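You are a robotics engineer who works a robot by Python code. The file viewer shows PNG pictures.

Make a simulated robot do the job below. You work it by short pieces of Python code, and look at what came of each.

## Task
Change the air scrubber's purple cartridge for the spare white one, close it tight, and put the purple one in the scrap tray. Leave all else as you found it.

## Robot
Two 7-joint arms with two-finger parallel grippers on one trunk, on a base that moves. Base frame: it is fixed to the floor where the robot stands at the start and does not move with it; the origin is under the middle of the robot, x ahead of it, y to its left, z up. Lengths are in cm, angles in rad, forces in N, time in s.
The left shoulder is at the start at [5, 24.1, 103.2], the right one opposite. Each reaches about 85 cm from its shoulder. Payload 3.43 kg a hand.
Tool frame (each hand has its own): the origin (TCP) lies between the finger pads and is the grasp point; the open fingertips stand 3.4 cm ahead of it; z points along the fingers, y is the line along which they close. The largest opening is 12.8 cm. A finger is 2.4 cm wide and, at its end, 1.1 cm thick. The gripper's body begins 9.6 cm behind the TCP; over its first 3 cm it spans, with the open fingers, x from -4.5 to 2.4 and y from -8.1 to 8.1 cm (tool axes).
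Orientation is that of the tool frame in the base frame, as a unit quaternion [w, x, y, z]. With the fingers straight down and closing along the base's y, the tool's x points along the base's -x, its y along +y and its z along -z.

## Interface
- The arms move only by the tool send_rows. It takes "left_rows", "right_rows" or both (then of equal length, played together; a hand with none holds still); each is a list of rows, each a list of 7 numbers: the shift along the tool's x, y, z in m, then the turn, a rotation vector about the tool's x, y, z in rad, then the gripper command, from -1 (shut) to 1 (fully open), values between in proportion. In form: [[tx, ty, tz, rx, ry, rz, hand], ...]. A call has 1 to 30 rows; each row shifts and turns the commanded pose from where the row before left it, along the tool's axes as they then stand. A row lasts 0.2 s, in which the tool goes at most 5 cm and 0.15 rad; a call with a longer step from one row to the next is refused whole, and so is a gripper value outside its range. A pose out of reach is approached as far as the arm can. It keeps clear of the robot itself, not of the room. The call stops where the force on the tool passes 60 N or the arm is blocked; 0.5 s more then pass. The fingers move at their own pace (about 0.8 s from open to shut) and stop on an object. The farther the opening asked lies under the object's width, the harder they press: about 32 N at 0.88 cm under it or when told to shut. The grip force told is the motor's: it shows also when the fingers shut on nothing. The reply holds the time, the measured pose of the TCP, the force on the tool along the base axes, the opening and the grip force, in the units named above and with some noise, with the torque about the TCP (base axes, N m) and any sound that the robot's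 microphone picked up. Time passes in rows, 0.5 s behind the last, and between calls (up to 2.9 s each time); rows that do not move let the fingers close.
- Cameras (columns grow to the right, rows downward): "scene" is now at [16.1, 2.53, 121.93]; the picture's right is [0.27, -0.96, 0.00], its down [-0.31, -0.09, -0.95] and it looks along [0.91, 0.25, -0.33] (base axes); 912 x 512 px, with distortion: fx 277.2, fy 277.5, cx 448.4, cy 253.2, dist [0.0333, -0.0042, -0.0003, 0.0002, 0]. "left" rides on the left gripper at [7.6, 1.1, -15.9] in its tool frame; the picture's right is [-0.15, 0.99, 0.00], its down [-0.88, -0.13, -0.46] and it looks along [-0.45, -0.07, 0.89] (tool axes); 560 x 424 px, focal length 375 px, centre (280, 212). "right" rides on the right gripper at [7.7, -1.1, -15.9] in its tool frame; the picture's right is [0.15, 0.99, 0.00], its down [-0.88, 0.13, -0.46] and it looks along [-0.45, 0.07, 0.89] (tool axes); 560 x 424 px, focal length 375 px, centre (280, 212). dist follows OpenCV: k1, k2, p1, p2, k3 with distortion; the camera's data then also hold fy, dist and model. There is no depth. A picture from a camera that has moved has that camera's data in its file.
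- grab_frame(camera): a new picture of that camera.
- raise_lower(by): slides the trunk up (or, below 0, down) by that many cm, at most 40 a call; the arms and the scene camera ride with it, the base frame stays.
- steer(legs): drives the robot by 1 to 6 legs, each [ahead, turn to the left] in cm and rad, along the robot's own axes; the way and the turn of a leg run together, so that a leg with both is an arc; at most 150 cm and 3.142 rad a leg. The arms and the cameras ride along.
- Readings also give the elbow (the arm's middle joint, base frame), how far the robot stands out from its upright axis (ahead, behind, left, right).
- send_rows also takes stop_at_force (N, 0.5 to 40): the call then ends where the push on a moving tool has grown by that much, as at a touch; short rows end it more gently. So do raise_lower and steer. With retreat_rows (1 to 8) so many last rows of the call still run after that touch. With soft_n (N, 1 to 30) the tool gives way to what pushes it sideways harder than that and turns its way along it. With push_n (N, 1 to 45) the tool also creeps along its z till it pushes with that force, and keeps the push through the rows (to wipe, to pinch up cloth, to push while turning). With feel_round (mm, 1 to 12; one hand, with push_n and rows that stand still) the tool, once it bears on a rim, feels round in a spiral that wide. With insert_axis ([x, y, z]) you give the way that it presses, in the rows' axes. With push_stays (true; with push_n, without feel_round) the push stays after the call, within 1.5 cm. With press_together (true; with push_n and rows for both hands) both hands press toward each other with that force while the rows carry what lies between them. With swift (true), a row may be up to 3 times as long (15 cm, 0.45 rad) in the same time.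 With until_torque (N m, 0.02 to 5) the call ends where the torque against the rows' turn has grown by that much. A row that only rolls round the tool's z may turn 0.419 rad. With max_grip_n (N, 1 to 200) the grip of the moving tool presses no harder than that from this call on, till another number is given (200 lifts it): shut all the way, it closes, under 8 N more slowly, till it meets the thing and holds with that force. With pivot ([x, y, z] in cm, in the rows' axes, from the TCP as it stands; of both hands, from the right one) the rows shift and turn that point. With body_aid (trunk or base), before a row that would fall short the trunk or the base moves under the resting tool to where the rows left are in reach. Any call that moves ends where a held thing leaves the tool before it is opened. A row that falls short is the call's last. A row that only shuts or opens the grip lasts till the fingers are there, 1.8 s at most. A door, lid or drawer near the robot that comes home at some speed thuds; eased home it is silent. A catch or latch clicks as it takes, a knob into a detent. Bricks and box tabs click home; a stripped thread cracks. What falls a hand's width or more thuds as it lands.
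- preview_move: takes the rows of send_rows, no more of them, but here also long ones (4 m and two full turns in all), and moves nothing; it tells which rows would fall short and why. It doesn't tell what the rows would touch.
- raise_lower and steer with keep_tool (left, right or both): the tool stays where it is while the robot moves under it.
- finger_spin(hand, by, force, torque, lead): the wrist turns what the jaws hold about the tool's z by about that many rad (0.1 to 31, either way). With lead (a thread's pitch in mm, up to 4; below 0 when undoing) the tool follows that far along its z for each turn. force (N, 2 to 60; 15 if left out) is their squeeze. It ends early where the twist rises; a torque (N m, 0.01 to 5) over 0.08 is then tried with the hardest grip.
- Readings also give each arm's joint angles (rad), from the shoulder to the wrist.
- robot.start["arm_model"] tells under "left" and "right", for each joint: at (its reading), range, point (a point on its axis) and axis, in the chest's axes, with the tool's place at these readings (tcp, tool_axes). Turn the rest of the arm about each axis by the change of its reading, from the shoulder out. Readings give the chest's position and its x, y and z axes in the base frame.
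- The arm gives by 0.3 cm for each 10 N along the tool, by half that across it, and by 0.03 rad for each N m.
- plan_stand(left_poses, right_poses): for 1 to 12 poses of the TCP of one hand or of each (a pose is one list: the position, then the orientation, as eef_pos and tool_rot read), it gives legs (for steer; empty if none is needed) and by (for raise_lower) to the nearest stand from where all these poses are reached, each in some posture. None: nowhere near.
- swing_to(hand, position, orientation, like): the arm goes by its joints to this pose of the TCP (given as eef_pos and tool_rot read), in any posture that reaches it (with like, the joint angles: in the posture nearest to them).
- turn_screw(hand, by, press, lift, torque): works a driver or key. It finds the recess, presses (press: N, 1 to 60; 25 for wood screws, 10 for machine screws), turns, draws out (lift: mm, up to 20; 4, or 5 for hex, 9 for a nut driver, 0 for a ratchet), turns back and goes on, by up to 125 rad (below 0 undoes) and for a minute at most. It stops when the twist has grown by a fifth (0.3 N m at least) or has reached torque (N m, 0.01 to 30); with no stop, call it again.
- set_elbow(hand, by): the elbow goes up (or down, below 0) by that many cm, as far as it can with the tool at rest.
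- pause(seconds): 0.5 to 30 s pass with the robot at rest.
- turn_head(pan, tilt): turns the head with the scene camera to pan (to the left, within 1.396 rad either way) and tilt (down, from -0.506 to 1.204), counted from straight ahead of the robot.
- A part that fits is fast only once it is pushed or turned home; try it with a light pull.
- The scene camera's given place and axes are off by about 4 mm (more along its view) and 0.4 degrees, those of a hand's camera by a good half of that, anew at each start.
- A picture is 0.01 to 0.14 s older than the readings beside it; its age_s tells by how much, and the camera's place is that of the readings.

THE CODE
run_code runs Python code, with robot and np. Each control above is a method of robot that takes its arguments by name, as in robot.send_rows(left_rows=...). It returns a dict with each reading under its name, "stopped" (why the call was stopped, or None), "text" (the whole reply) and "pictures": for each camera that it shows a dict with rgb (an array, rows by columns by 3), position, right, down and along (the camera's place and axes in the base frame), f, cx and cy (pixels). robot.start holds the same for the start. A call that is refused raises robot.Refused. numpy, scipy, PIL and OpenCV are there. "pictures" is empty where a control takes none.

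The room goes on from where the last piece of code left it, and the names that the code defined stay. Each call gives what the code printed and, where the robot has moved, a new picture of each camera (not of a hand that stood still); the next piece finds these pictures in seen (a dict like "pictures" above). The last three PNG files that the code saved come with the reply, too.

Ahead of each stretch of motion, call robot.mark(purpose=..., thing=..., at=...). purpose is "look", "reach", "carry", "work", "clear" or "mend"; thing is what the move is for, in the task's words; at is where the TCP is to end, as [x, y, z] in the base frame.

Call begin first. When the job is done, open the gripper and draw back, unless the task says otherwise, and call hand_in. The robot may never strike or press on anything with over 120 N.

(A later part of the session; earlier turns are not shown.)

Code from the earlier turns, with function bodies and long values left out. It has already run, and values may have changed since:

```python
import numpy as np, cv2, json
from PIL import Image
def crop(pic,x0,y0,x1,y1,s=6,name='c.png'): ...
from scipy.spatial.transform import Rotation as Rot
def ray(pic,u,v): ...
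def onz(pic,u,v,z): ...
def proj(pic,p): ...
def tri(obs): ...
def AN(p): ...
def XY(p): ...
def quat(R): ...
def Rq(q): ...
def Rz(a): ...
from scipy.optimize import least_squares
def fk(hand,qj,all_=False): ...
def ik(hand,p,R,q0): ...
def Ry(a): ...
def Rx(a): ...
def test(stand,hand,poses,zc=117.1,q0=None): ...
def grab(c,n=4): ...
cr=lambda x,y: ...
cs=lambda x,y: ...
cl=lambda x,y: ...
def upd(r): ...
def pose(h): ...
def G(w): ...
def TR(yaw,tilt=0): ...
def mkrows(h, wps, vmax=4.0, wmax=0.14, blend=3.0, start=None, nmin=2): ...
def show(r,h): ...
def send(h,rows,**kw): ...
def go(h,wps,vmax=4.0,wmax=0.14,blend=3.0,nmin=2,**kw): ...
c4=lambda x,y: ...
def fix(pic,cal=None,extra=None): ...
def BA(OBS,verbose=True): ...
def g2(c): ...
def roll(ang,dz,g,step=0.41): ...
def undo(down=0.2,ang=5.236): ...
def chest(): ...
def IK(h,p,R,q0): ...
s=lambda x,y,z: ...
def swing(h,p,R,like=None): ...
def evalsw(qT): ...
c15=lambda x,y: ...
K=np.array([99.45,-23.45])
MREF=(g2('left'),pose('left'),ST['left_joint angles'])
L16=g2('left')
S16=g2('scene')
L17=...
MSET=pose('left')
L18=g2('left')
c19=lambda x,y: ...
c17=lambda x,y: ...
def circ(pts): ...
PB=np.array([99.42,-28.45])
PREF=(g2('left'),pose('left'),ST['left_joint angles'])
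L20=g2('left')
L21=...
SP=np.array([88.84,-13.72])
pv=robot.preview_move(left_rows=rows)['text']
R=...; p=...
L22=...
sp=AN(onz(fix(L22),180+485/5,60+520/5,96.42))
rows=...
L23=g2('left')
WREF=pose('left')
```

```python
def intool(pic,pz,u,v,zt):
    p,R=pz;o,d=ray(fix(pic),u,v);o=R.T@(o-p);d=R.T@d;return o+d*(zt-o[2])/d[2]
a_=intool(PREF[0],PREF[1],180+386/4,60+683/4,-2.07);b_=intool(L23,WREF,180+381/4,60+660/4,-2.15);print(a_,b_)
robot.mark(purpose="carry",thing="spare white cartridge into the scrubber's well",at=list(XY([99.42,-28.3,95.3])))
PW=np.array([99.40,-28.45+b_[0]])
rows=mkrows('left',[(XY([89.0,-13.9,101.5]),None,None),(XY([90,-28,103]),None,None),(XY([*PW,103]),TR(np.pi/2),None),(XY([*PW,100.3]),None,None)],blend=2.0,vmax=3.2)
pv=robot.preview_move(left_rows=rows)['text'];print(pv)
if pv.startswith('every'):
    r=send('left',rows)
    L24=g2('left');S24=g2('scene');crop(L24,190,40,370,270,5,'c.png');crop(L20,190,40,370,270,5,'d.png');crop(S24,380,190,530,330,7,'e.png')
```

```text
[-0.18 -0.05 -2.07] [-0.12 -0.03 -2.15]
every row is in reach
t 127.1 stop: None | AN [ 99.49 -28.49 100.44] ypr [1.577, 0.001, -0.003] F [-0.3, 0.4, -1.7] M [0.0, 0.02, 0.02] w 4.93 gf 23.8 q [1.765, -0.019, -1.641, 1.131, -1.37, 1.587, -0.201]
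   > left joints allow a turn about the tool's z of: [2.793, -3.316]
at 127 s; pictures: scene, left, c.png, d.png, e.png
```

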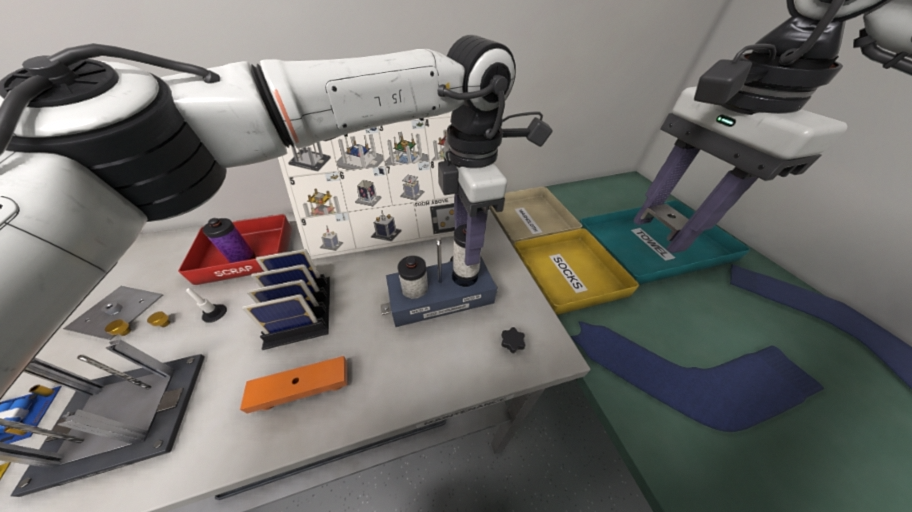

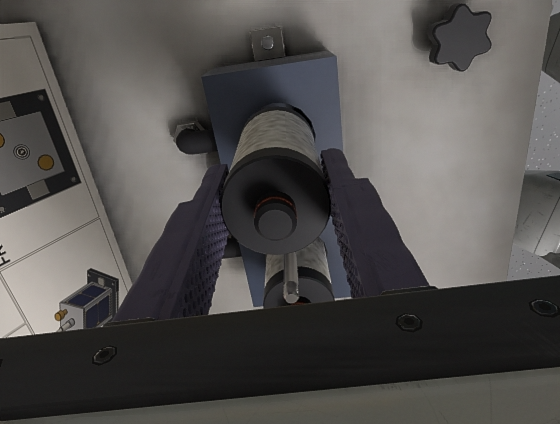

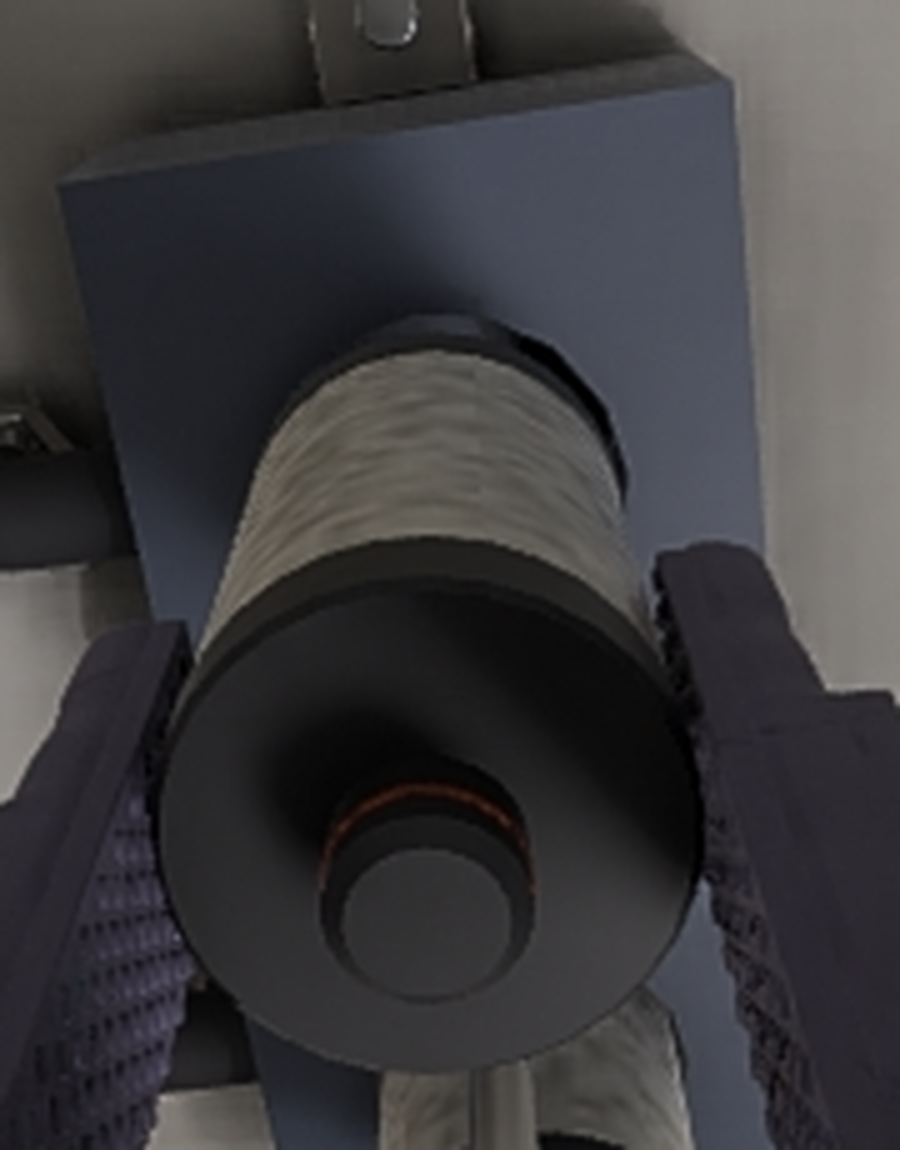

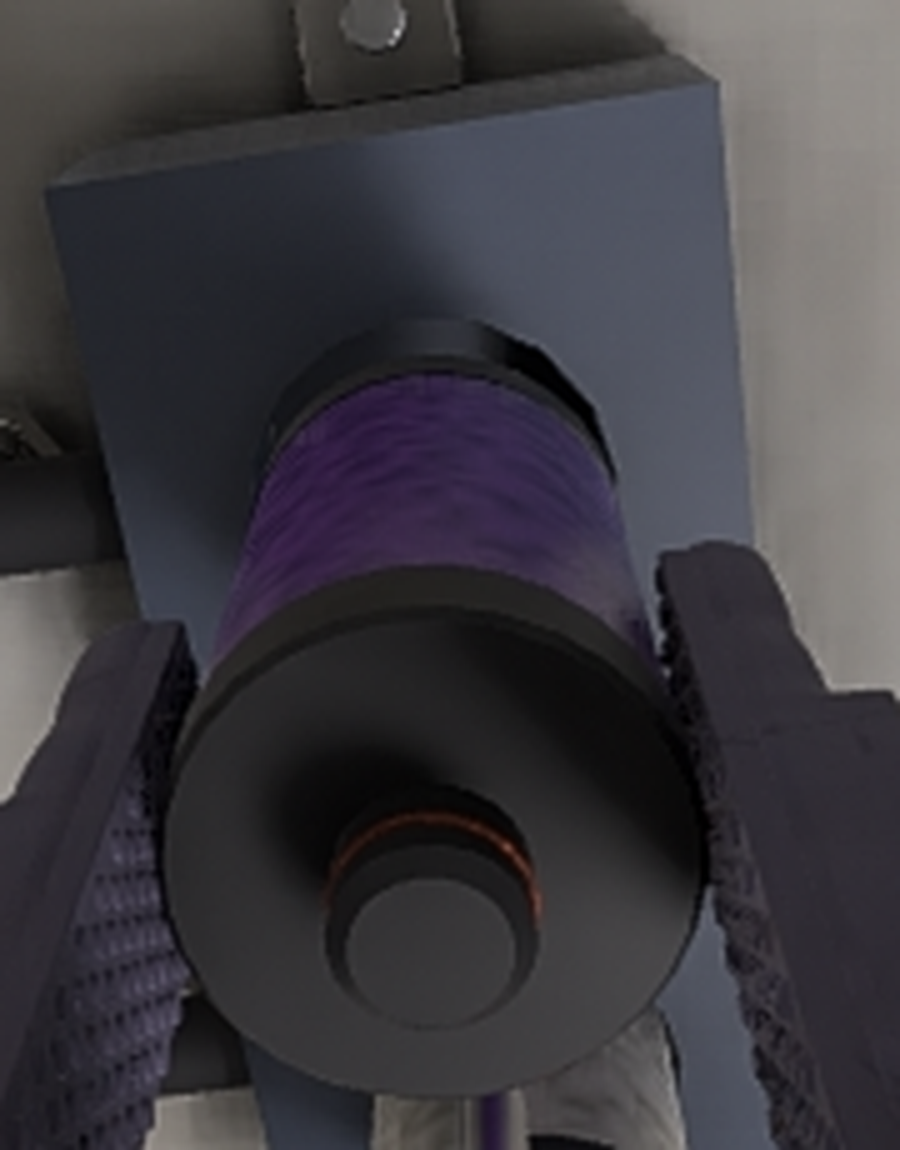

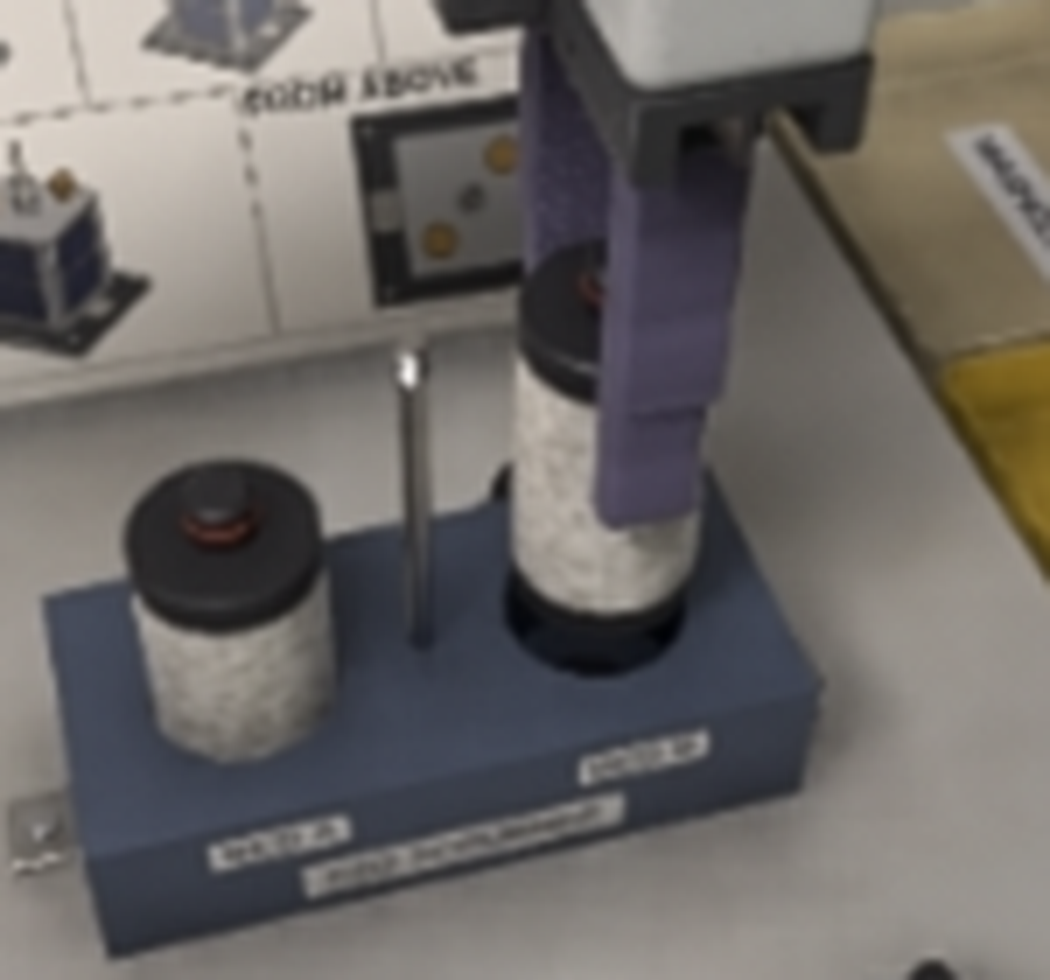

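```python
def circ_r(pts,rad,c0):
    pts=np.array(pts)[:,:2];s=least_squares(lambda c:np.linalg.norm(pts-c,axis=1)-rad,c0);return s.x,round(float(np.abs(s.fun).max()),2)
for nm,pic,zt,well,foot,sp_,cor in(('spare',L24,100.44,[(410,314),(470,314),(520,333),(560,350),(608,410),(628,480)],[(290,400),(350,352),(425,334),(500,350),(560,394),(610,470)],(426,926),[(57,186),(735,81)]),
   ('purple',L20,100.42,[(272,415),(320,355),(395,319),(455,319),(545,354),(595,414)],[(290,425),(350,375),(425,355),(500,368),(560,410),(600,465)],(432,955),[(44,190),(721,84)])):
    f=fix(pic);W=lambda L,z:[AN(onz(f,190+u/5,40+v/5,z)) for u,v in L]
    C=np.array(W(cor,90.1))
    print(nm,'well',circ_r(W(well,90.1),2.68,PB),circ(W(well,90.1)),'from corners',C.mean(0)[:2]+[0,5],'foot',circ_r(W(foot,zt-9.25),2.5,PB),'spig',W([sp_],zt+2.1)[0])
```

```text
spare well (array([ 99.66, -28.45]), 0.05) (array([ 99.65, -28.45]), 2.67) from corners [ 99.63 -28.45] foot (array([ 99.79, -28.56]), 0.05) spig [ 99.67 -28.53 102.54]
purple well (array([ 99.47, -28.48]), 0.04) (array([ 99.46, -28.6 ]), 2.58) from corners [ 99.48 -28.54] foot (array([ 99.49, -28.38]), 0.03) spig [ 99.43 -28.27 102.52]
at 127 s; pictures: none, as the robot has not moved
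```

```python
def trow(h,dAN,g,rz=0.0):
    p,R=pose(h);d=R.T@XY(dAN)/100;return [float(d[0]),float(d[1]),float(d[2]),0,0,rz,g]
rows=[trow('left',[-0.14,0.12,-0.4],-1)]+[trow('left',[0,0,-0.25],-1)]*5+[trow('left',[0,0,-0.45],-1)]*6+[trow('left',[0,0,-0.2],-1)]*7
r=send('left',rows,stop_at_force=7)
L25=g2('left');S25=g2('scene');crop(L25,190,40,370,270,5,'c.png');crop(S25,380,190,530,330,7,'e.png')
```

```text
t 131.4 stop: stopped in row 19 (left hand): the force on the tool changed by as much as was asked; the commanded pose now lies on the row's line, as far along as the tool got | AN [ 99.36 -28.36  95.43] ypr [1.578, -0.002, -0.003] F [0.0, 0.5, 0.3] M [0.01, 0.08, 0.01] w 4.93 gf 24.0 q [1.684, -0.007, -1.689, 1.168, -1.422, 1.506, -0.182]
   > left joints allow a turn about the tool's z of: [2.793, -3.142]
   > stopped in row 19 (left hand): the force on the tool changed by as much as was asked; the commanded pose now lies on the row's line, as far along as the tool got
at 131 s; pictures: scene, left, c.png, e.png
```

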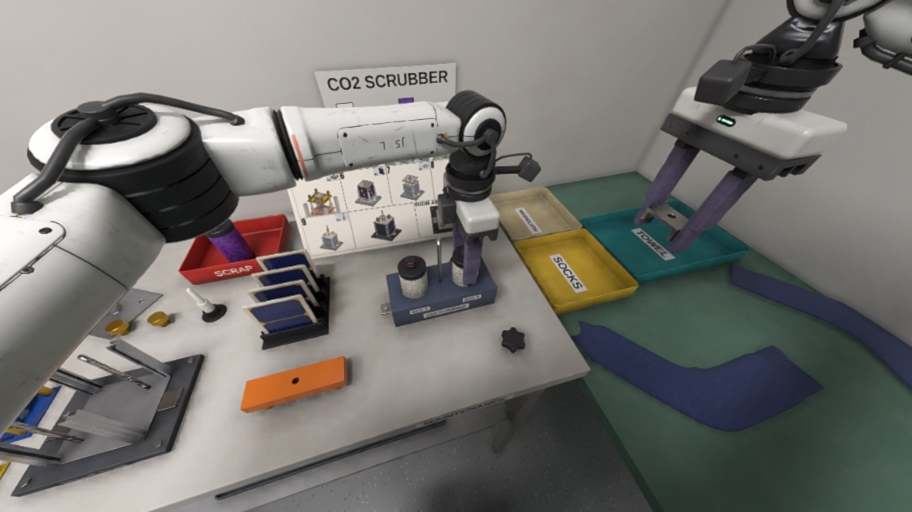

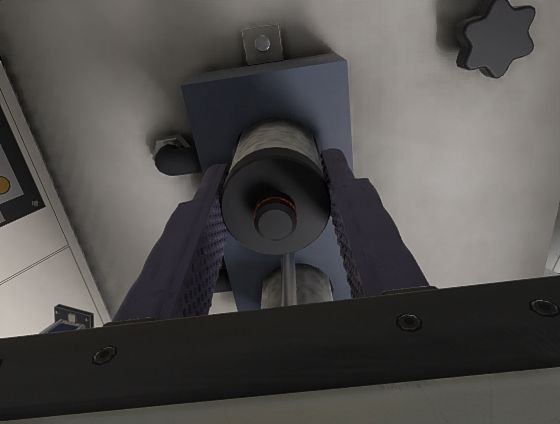

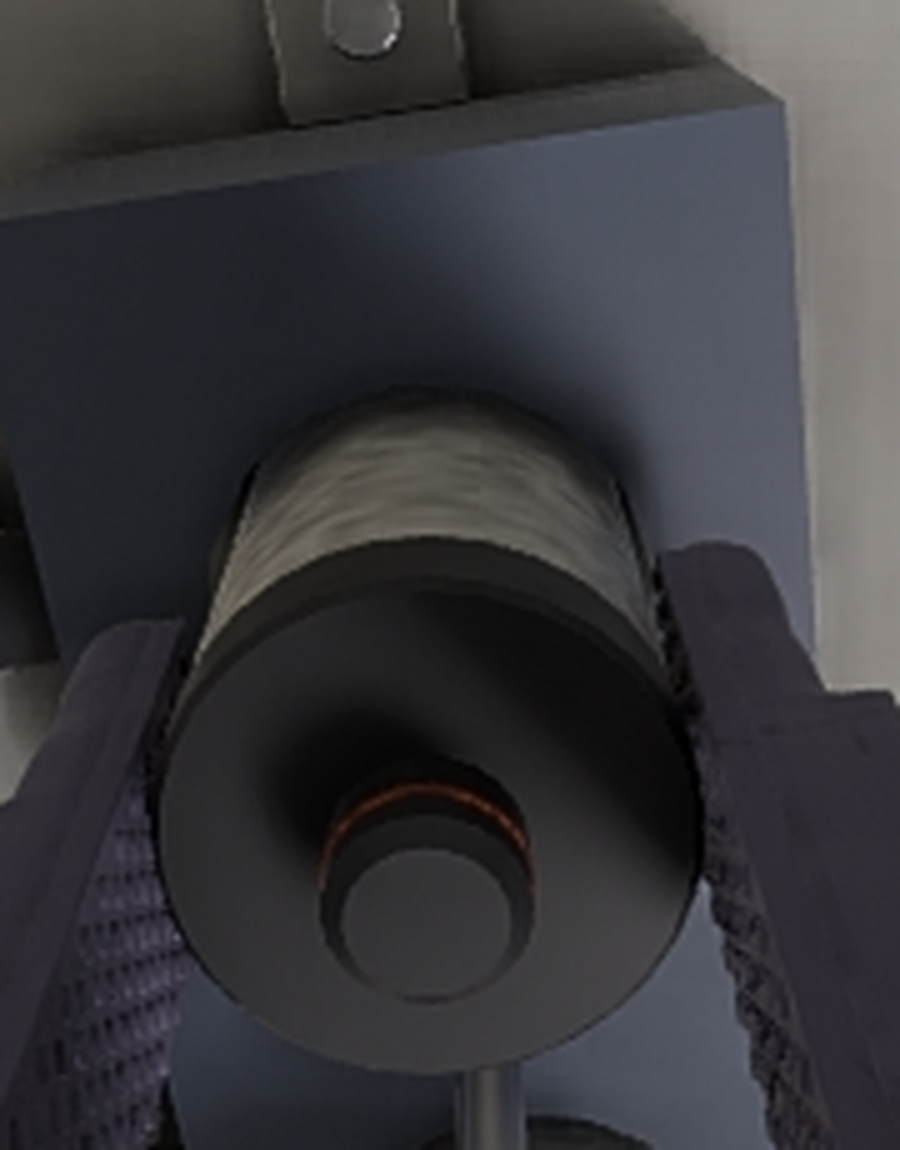

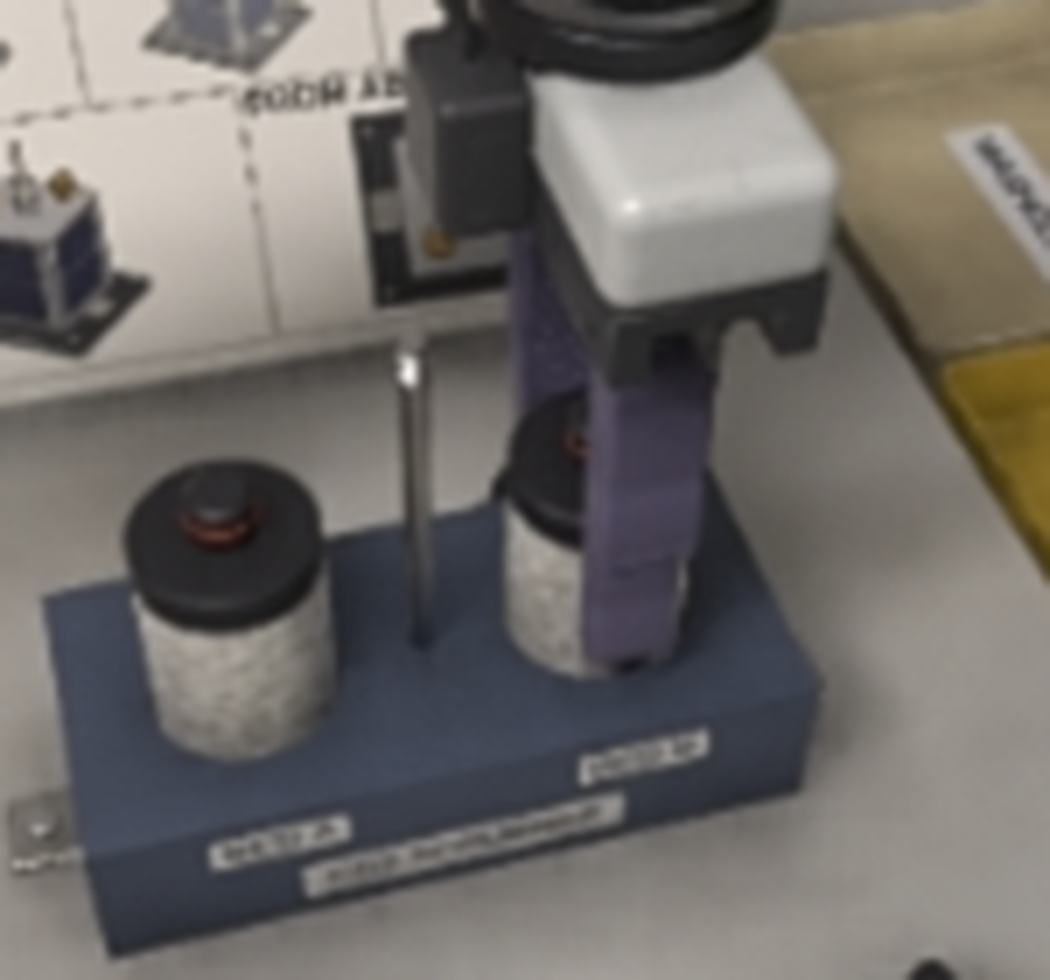

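```python
robot.mark(purpose="clear",thing="spare white cartridge",at=list(XY([*PB,108])))
r=send('left',[[0,0,0,0,0,0,G(6.8)]])
robot.mark(purpose="reach",thing="scrubber's orange manifold",at=list(MSET[0]))
rows=mkrows('left',[(XY([99.36,-28.4,108.5]),None,None),(XY([92,-9,107.5]),None,None),(XY([88.0,2.02,96]),TR(np.pi/2),G(6.2)),(XY([88.0,2.02,89.35]),None,G(5.8))],blend=2.0)
pv=robot.preview_move(left_rows=rows)['text'];print(pv)
if pv.startswith('every'):
    r=send('left',rows)
    L26=g2('left');S26=g2('scene');crop(S26,380,225,510,330,8,'e.png')
    Image.fromarray(np.hstack([L17['rgb'][:330,160:400],L18['rgb'][:330,160:400],L26['rgb'][:330,160:400]])).resize((1440,660),Image.LANCZOS).save('c.png')
```

```text
t 132.1 stop: None | AN [ 99.36 -28.37  95.42] ypr [1.578, -0.001, -0.002] F [0.1, -0.2, -0.7] M [-0.03, -0.02, -0.01] w 6.8 gf 0.0 q [1.684, -0.007, -1.689, 1.166, -1.422, 1.506, -0.182]
   > left_mean force: [0.0, -0.02, 0.22]
   > right_mean force: [0.08, -0.17, -1.16]
   > left joints allow a turn about the tool's z of: [2.793, -3.142]
every row is in reach
t 135.7 stop: None | AN [88.33  2.25 89.31] ypr [1.568, 0.002, -0.001] F [0.4, -0.3, -0.6] M [-0.04, 0.06, -0.06] w 5.82 gf 0.0 q [1.58, 1.07, -1.765, 2.34, -1.7, 1.431, -0.075]
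   > left joints allow a turn about the tool's z of: [2.793, -2.967]
at 136 s; pictures: scene, left, e.png, c.png
```

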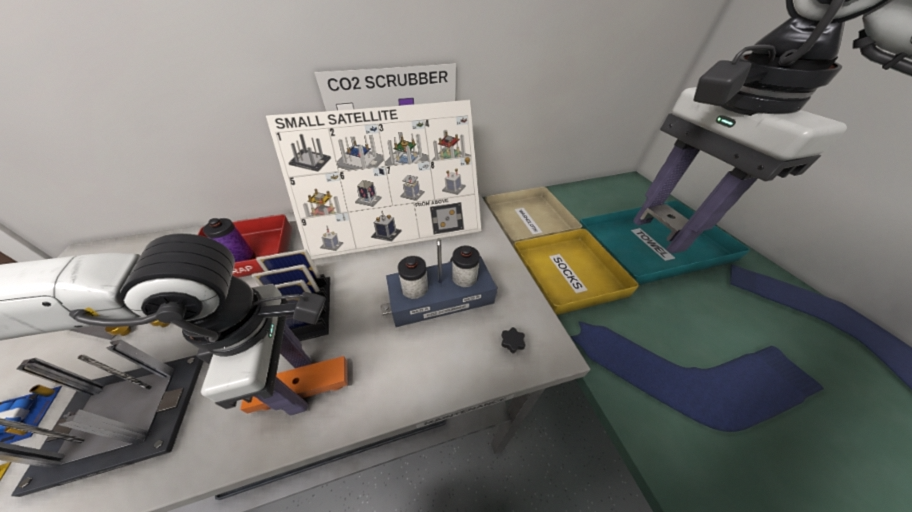

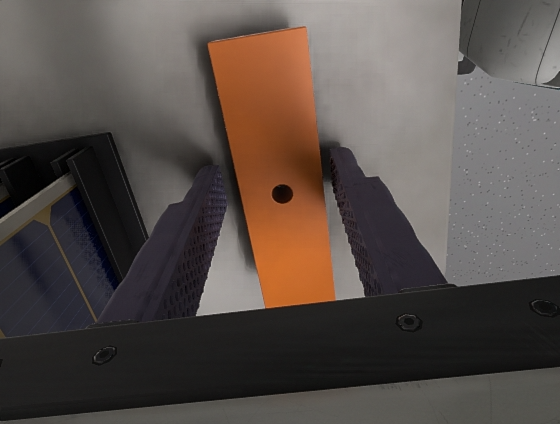

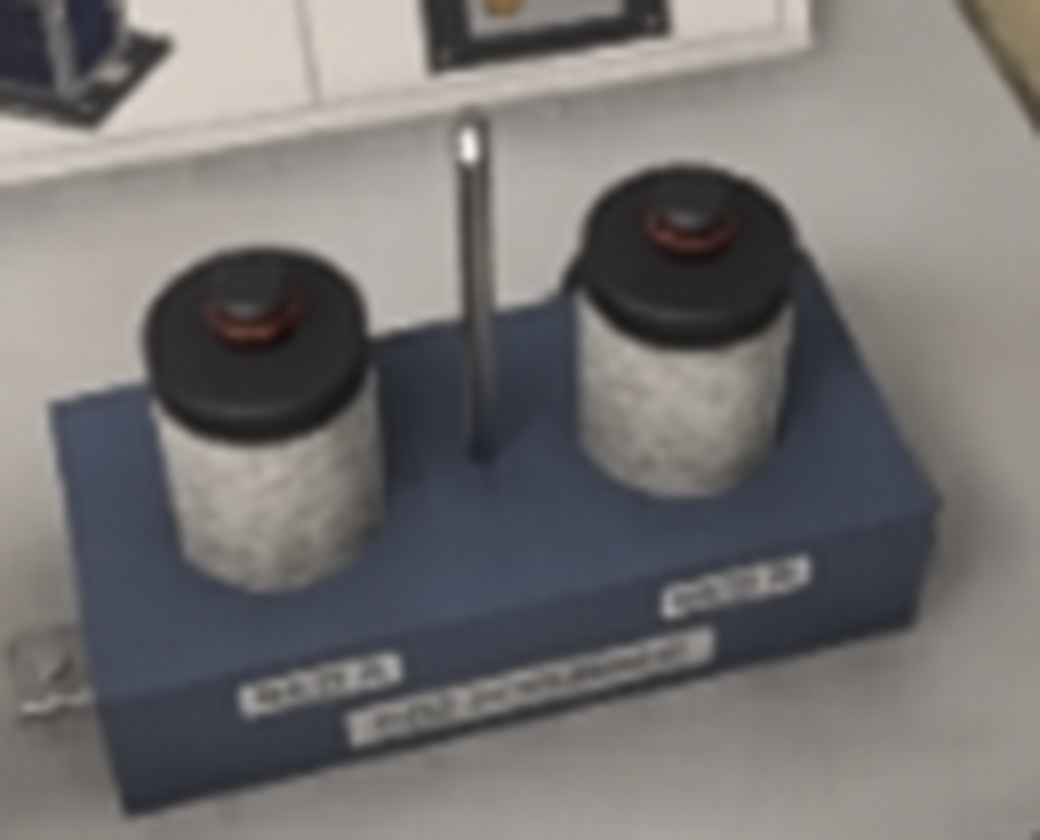

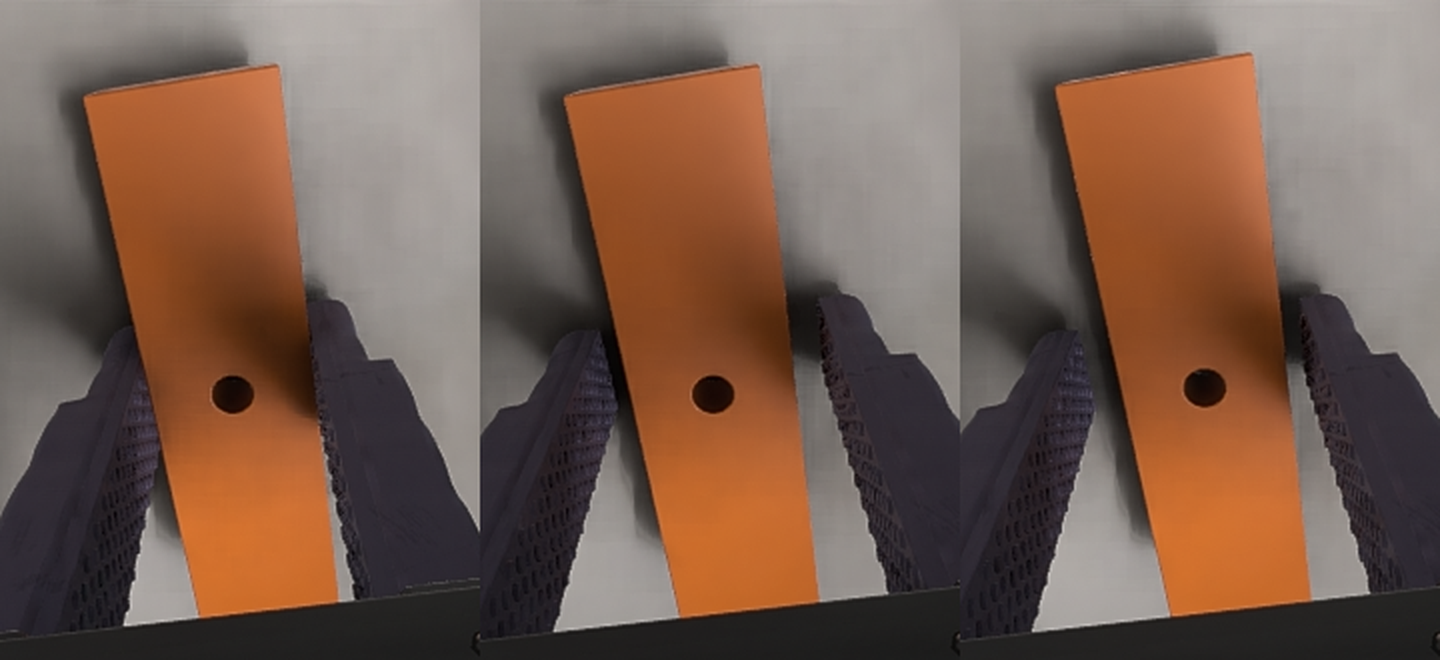

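```python
r=send('left',[trow('left',[-0.25,-0.15,0],G(4.8)),[0,0,0,0,0,0,-1]],max_grip_n=200)
L27=g2('left')
robot.mark(purpose="carry",thing="scrubber's orange manifold back onto the cartridges",at=list(XY([*K,100.5])))
rows=mkrows('left',[(XY([88.1,2.0,101]),None,None),(XY([90,-3,108.5]),None,None),(XY([99.42,-23.48,109]),MREF[1][1],None),(XY([99.42,-23.48,105.0]),None,None)],blend=2.0)
pv=robot.preview_move(left_rows=rows)['text'];print(pv)
if pv.startswith('every') and abs(r['left_grip_width']-3.95)<0.15:
    r=send('left',rows)
    L28=g2('left');S28=g2('scene');crop(S28,380,190,510,330,7,'e.png');crop(L28,160,0,400,320,4,'c.png');crop(L16,160,0,400,320,4,'d.png')
```

```text
t 136.6 stop: None | AN [87.89  1.84 89.24] ypr [1.568, 0.002, -0.001] F [-0.5, -0.1, -0.4] M [-0.02, 0.0, 0.05] w 3.97 gf 31.5 q [1.58, 1.065, -1.765, 2.351, -1.702, 1.433, -0.058]
   > left joints allow a turn about the tool's z of: [2.967, -2.967]
every row is in reach
t 139.9 stop: None | AN [ 99.37 -23.14 105.01] ypr [1.568, 0.003, -0.002] F [-0.3, 0.4, -0.5] M [0.0, -0.01, 0.01] w 3.96 gf 31.9 q [1.834, 0.152, -1.581, 1.311, -1.328, 1.662, -0.185]
   > left joints allow a turn about the tool's z of: [2.793, -3.665]
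at 140 s; pictures: scene, left, e.png, c.png, d.png
```

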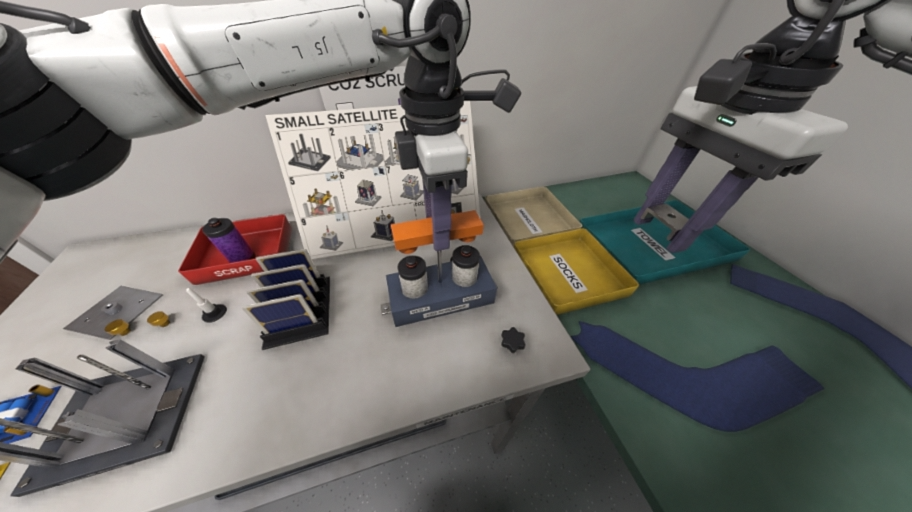

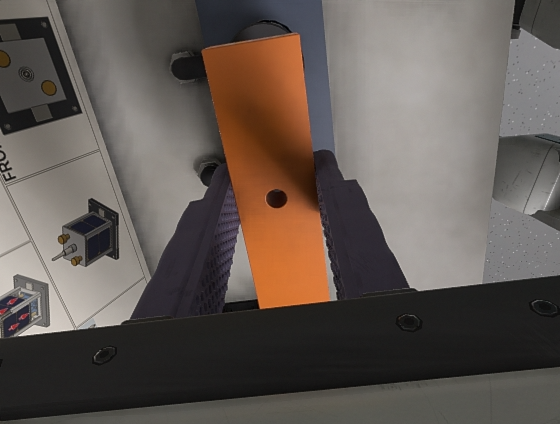

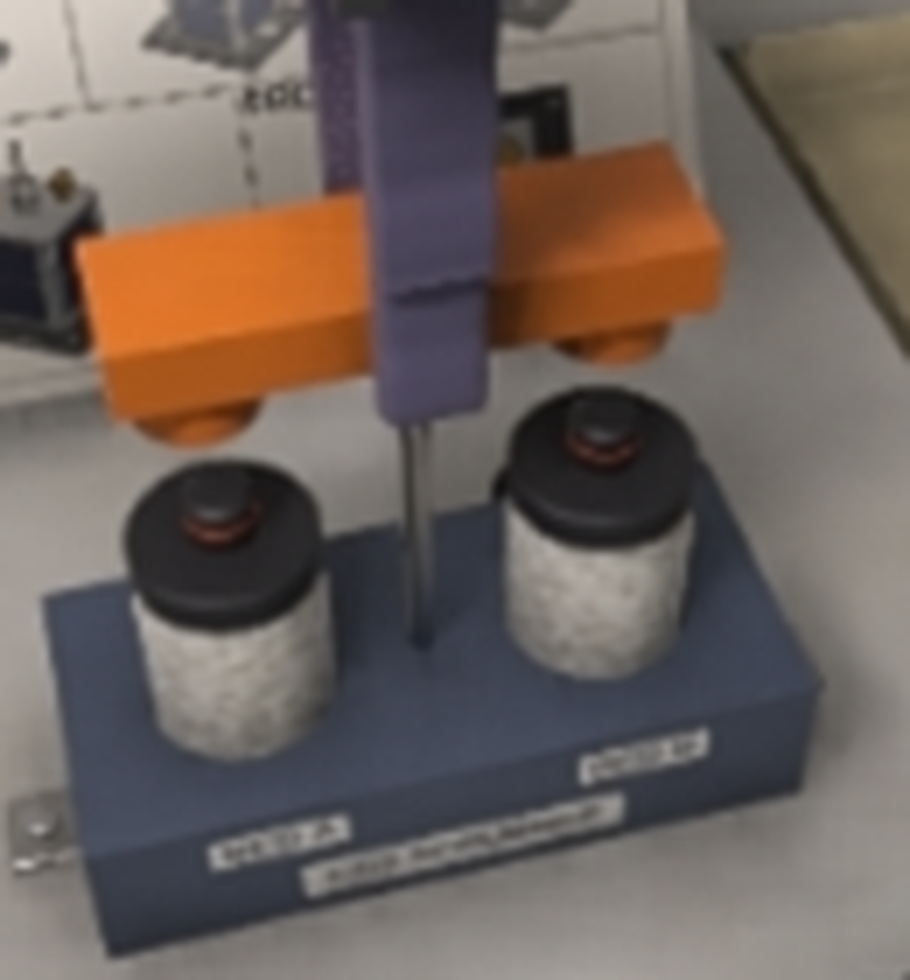

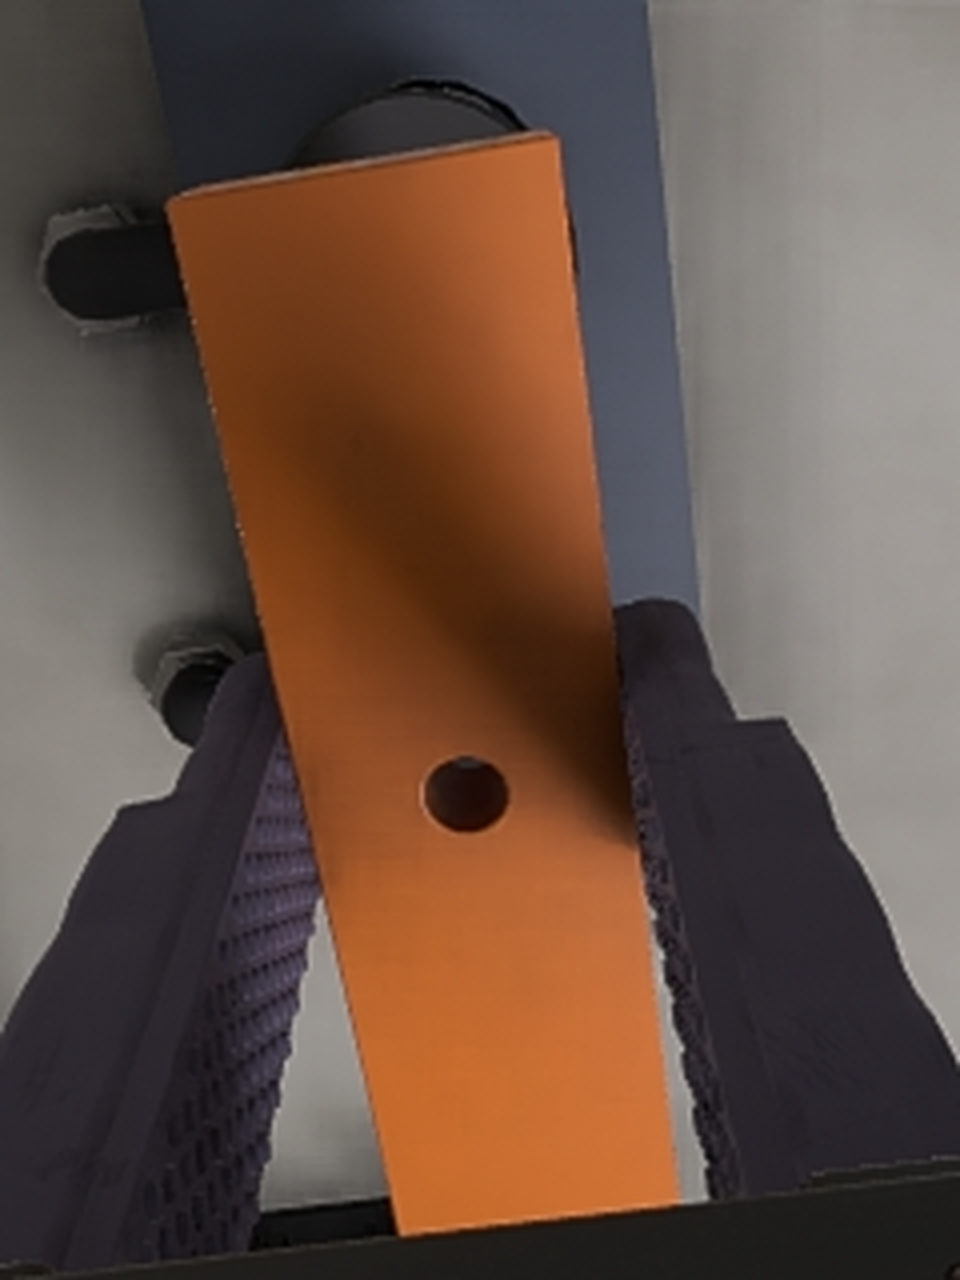

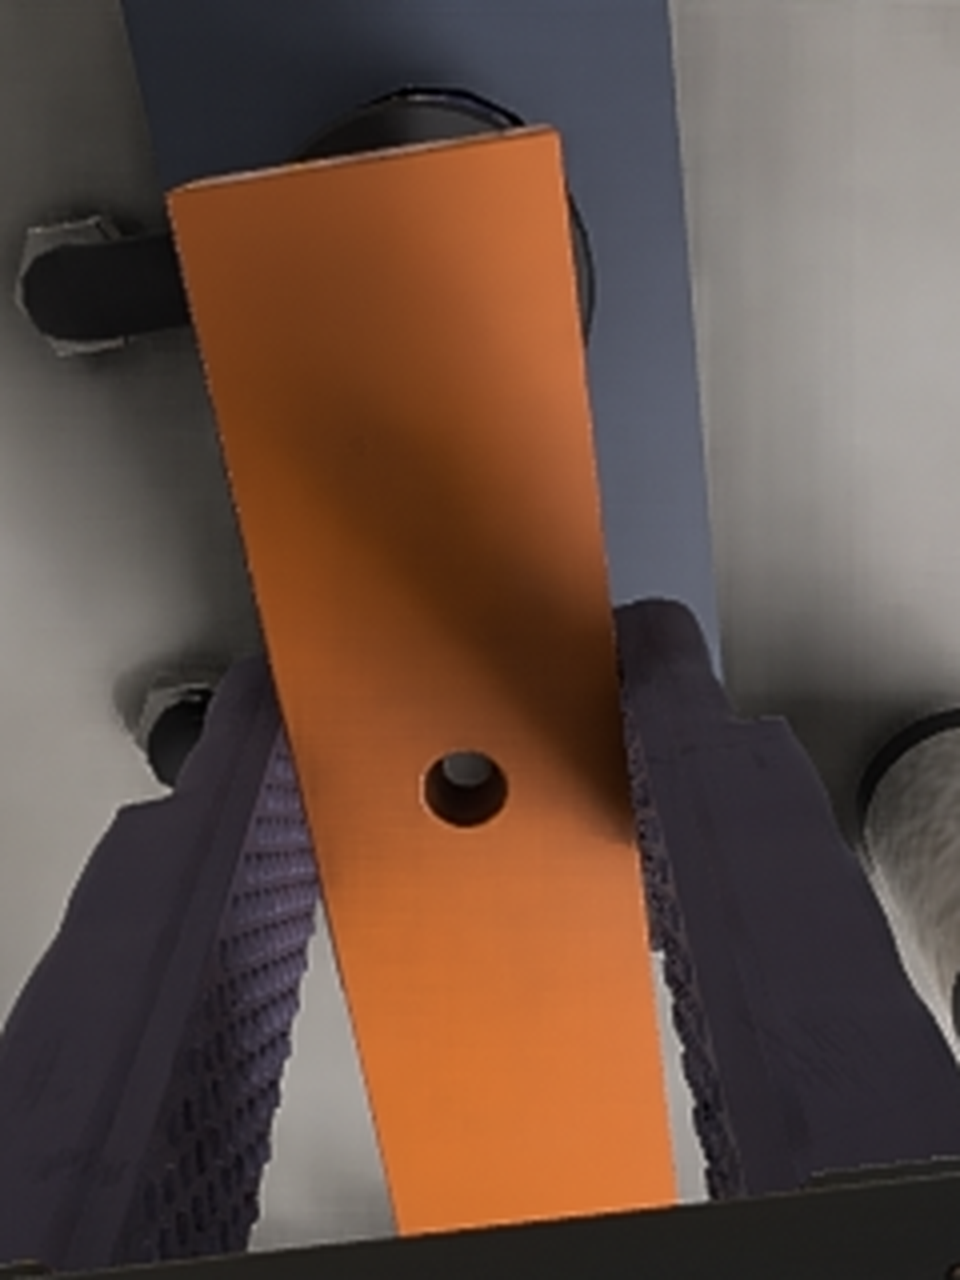

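```python
for nm,pic,z,cs_ in(('on stud',S16,99.8+2.25,[(102,317),(669,218),(722,318),(131,432)]),('now',S28,99.8+4.55,[(73,243),(668,143),(726,243),(104,359)])):
    W=np.array([AN(onz(fix(S16),380+u/7,190+v/7,z)) for u,v in cs_]);print(nm,W.mean(0))
for nm,pic,zt,hole,e1,e2,rim in(('on stud',L16,102.71,(466,788),[(121,0),(160,170)],[(669,0),(721,670)],(430,88)),('now',L28,105.01,(467,793),[(141,0),(180,170)],[(647,0),(700,600)],(430,77))):
    f=fix(pic);W=lambda L,z:np.array([AN(onz(f,160+u/4,v/4,z)) for u,v in L])
    h=W([hole],zt-0.7)[0];print(nm,'hole',h,'base mid a',(W(e1,90.1)[0,0]+W(e2,90.1)[0,0])/2,'front edge',W(e2,90.1)[:,:2].ravel(),'well rim',W([rim],90.1)[0])
```

```text
on stud [ 99.47 -23.49 102.05]
now [ 99.47 -23.26 104.35]
on stud hole [ 99.62 -23.58 102.01] base mid a 99.66089654935283 front edge [ 95.15 -31.92  95.07 -20.  ] well rim [ 99.28 -31.18  90.1 ]
now hole [ 99.37 -23.34 104.31] base mid a 99.49516496637429 front edge [ 95.02 -31.78  94.92 -20.56] well rim [ 99.05 -31.12  90.1 ]
at 140 s; pictures: none, as the robot has not moved
```

```python
goal=np.array([99.45,-23.38])
r=send('left',[trow('left',[0.08,-0.23,-0.4],-1)])
e=goal-AN(pose('left')[0])[:2];print('left over',e)
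rows=[trow('left',[0.7*e[0],0.7*e[1],-0.15],-1)]+[trow('left',[0,0,-0.2],-1)]*22
r=send('left',rows,stop_at_force=6)
L29=g2('left');S29=g2('scene');crop(S29,380,190,510,330,7,'e.png');crop(L29,160,0,400,340,3,'c.png')
```

```text
t 140.5 stop: None | AN [ 99.47 -23.53 104.7 ] ypr [1.568, 0.002, -0.001] F [-0.1, -0.5, -0.7] M [-0.01, -0.01, 0.02] w 3.96 gf 32.5 q [1.827, 0.143, -1.587, 1.297, -1.332, 1.658, -0.19]
   > left joints allow a turn about the tool's z of: [2.793, -3.665]
left over [-0.02  0.15]
t 143.3 stop: stopped in row 12 (left hand): the force on the tool changed by as much as was asked; the commanded pose now lies on the row's line, as far along as the tool got | AN [ 99.45 -23.36 103.02] ypr [1.568, 0.003, -0.002] F [0.6, -0.2, 1.0] M [0.04, -0.02, -0.01] w 3.96 gf 31.8 q [1.801, 0.154, -1.6, 1.323, -1.353, 1.628, -0.18]
   > left joints allow a turn about the tool's z of: [2.793, -3.665]
   > stopped in row 12 (left hand): the force on the tool changed by as much as was asked; the commanded pose now lies on the row's line, as far along as the tool got
at 143 s; pictures: scene, left, e.png, c.png
```

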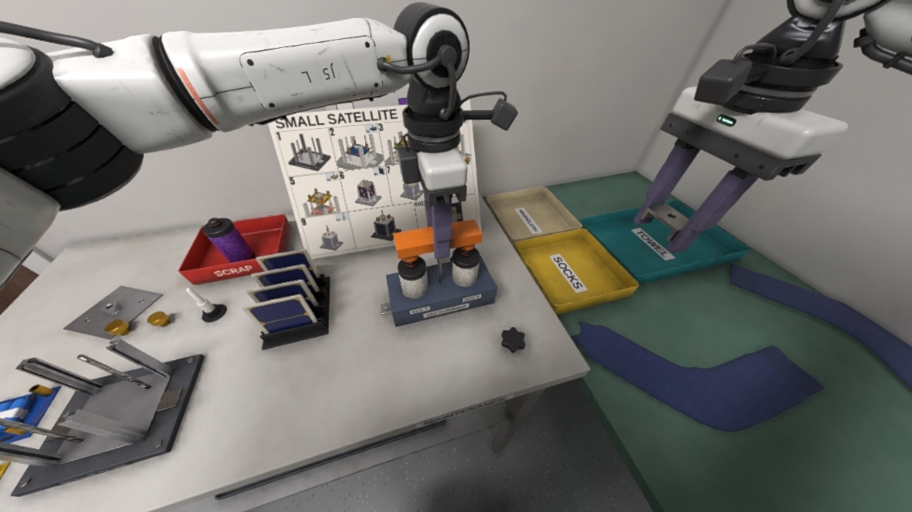

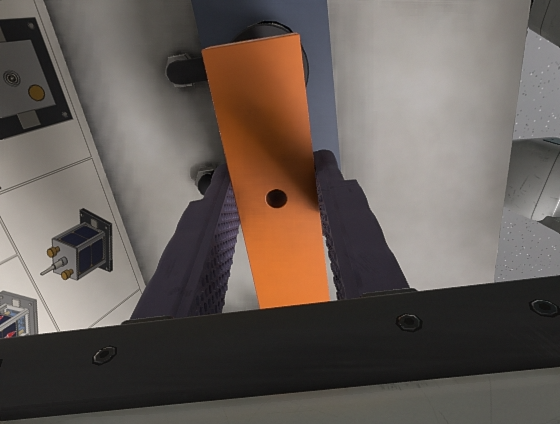

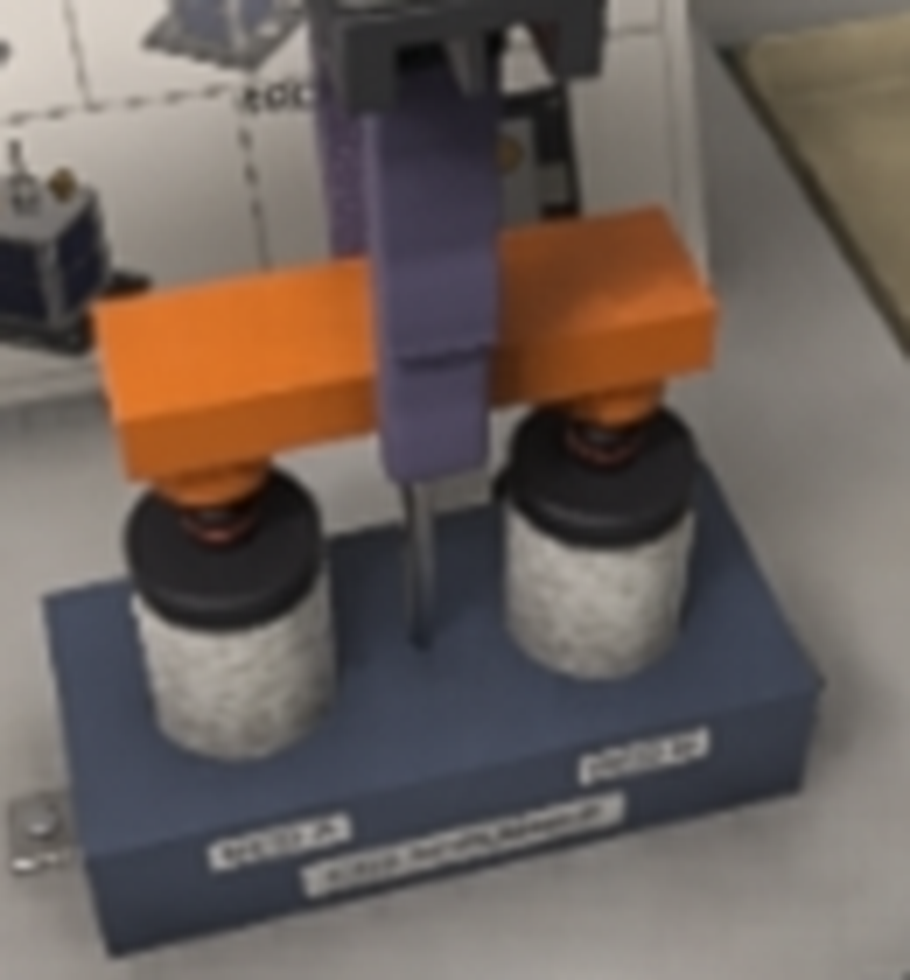

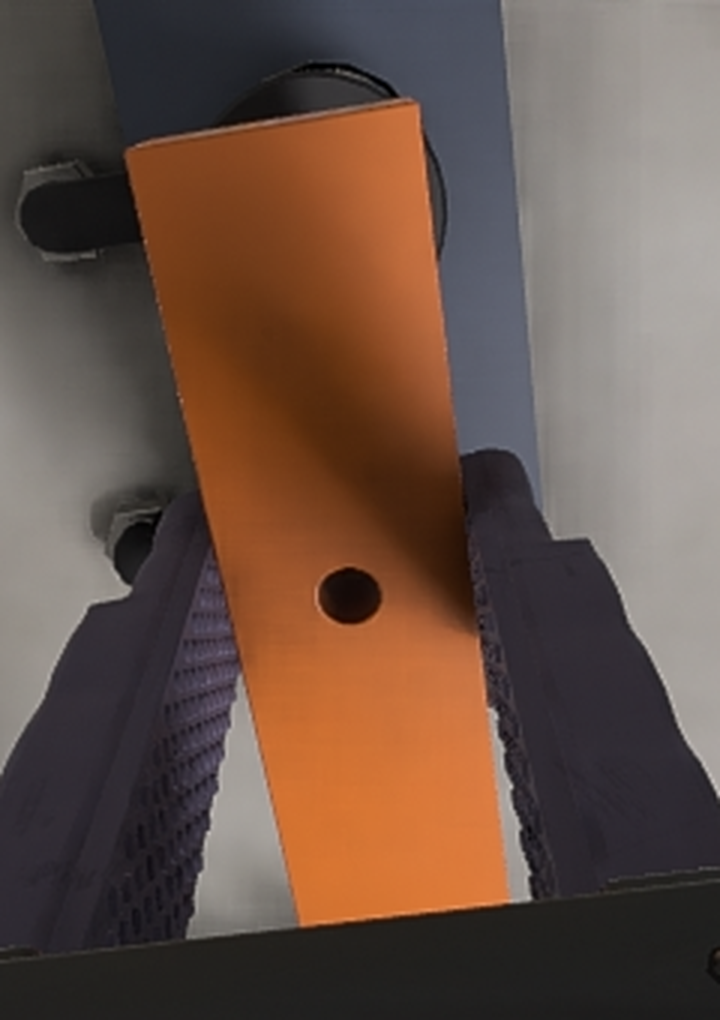

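```python
def gam(a): return (255*(a/255.)**0.5).astype(np.uint8)
Image.fromarray(gam(np.hstack([p_['rgb'][180:216,258:294] for p_ in (L16,L28,L29)]))).resize((1296,432),Image.LANCZOS).save('c.png')
W=np.array([AN(onz(fix(S16),380+u/7,190+v/7,99.8+2.55)) for u,v in [(92,306),(663,205),(720,304),(118,421)]]);print(W.mean(0))
f=fix(L29);W=lambda L,z:np.array([AN(onz(f,160+u/3,v/3,z)) for u,v in L])
print('hole',W([(350,595)],102.32)[0],'base mid a',(W([(94,0)],90.1)[0,0]+W([(500,0)],90.1)[0,0])/2,'rim',W([(323,61)],90.1)[0])
```

```text
[ 99.61 -23.35 102.35]
hole [ 99.59 -23.34 102.32] base mid a 99.60998498360942 rim [ 99.22 -31.07  90.1 ]
at 143 s; pictures: c.png
```

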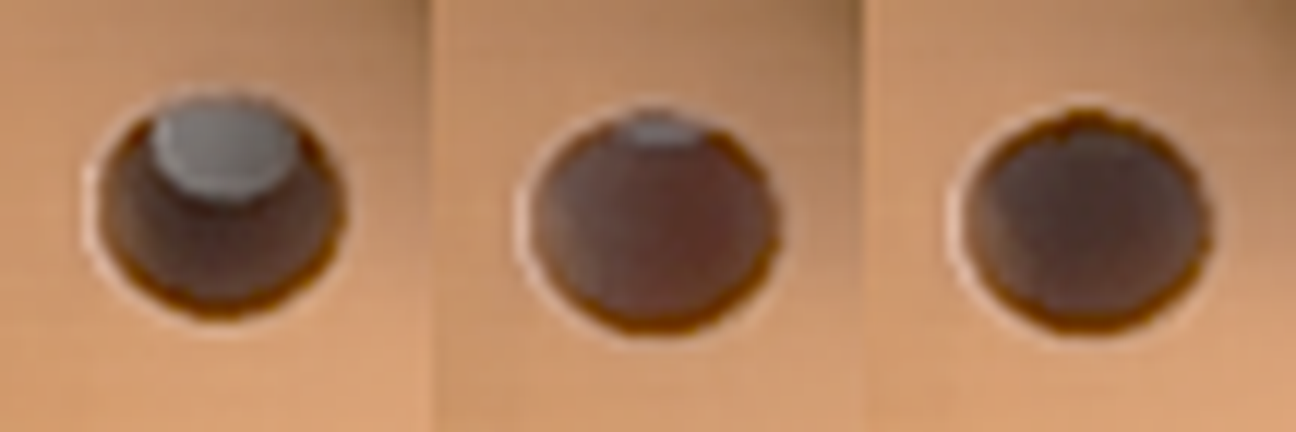

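```python
rows=[trow('left',[-0.02,-0.17,0.05],-1),trow('left',[0,0,-0.1],-1)]+[trow('left',[0,0,-0.2],-1)]*14
r=send('left',rows,stop_at_force=6)
L30=g2('left');S30=g2('scene');crop(S30,380,190,510,330,7,'e.png');crop(L30,160,0,400,340,3,'c.png')
```

```text
t 147.2 stop: stopped in row 16 (left hand): the force on the tool changed by as much as was asked; the commanded pose now lies on the row's line, as far along as the tool got | AN [ 99.43 -23.65 100.39] ypr [1.563, 0.003, -0.002] F [0.4, 0.7, -0.2] M [0.01, 0.03, 0.01] w 3.96 gf 31.7 q [1.761, 0.155, -1.623, 1.342, -1.384, 1.588, -0.169]
   > left joints allow a turn about the tool's z of: [2.793, -3.491]
   > stopped in row 16 (left hand): the force on the tool changed by as much as was asked; the commanded pose now lies on the row's line, as far along as the tool got
at 147 s; pictures: scene, left, e.png, c.png
```

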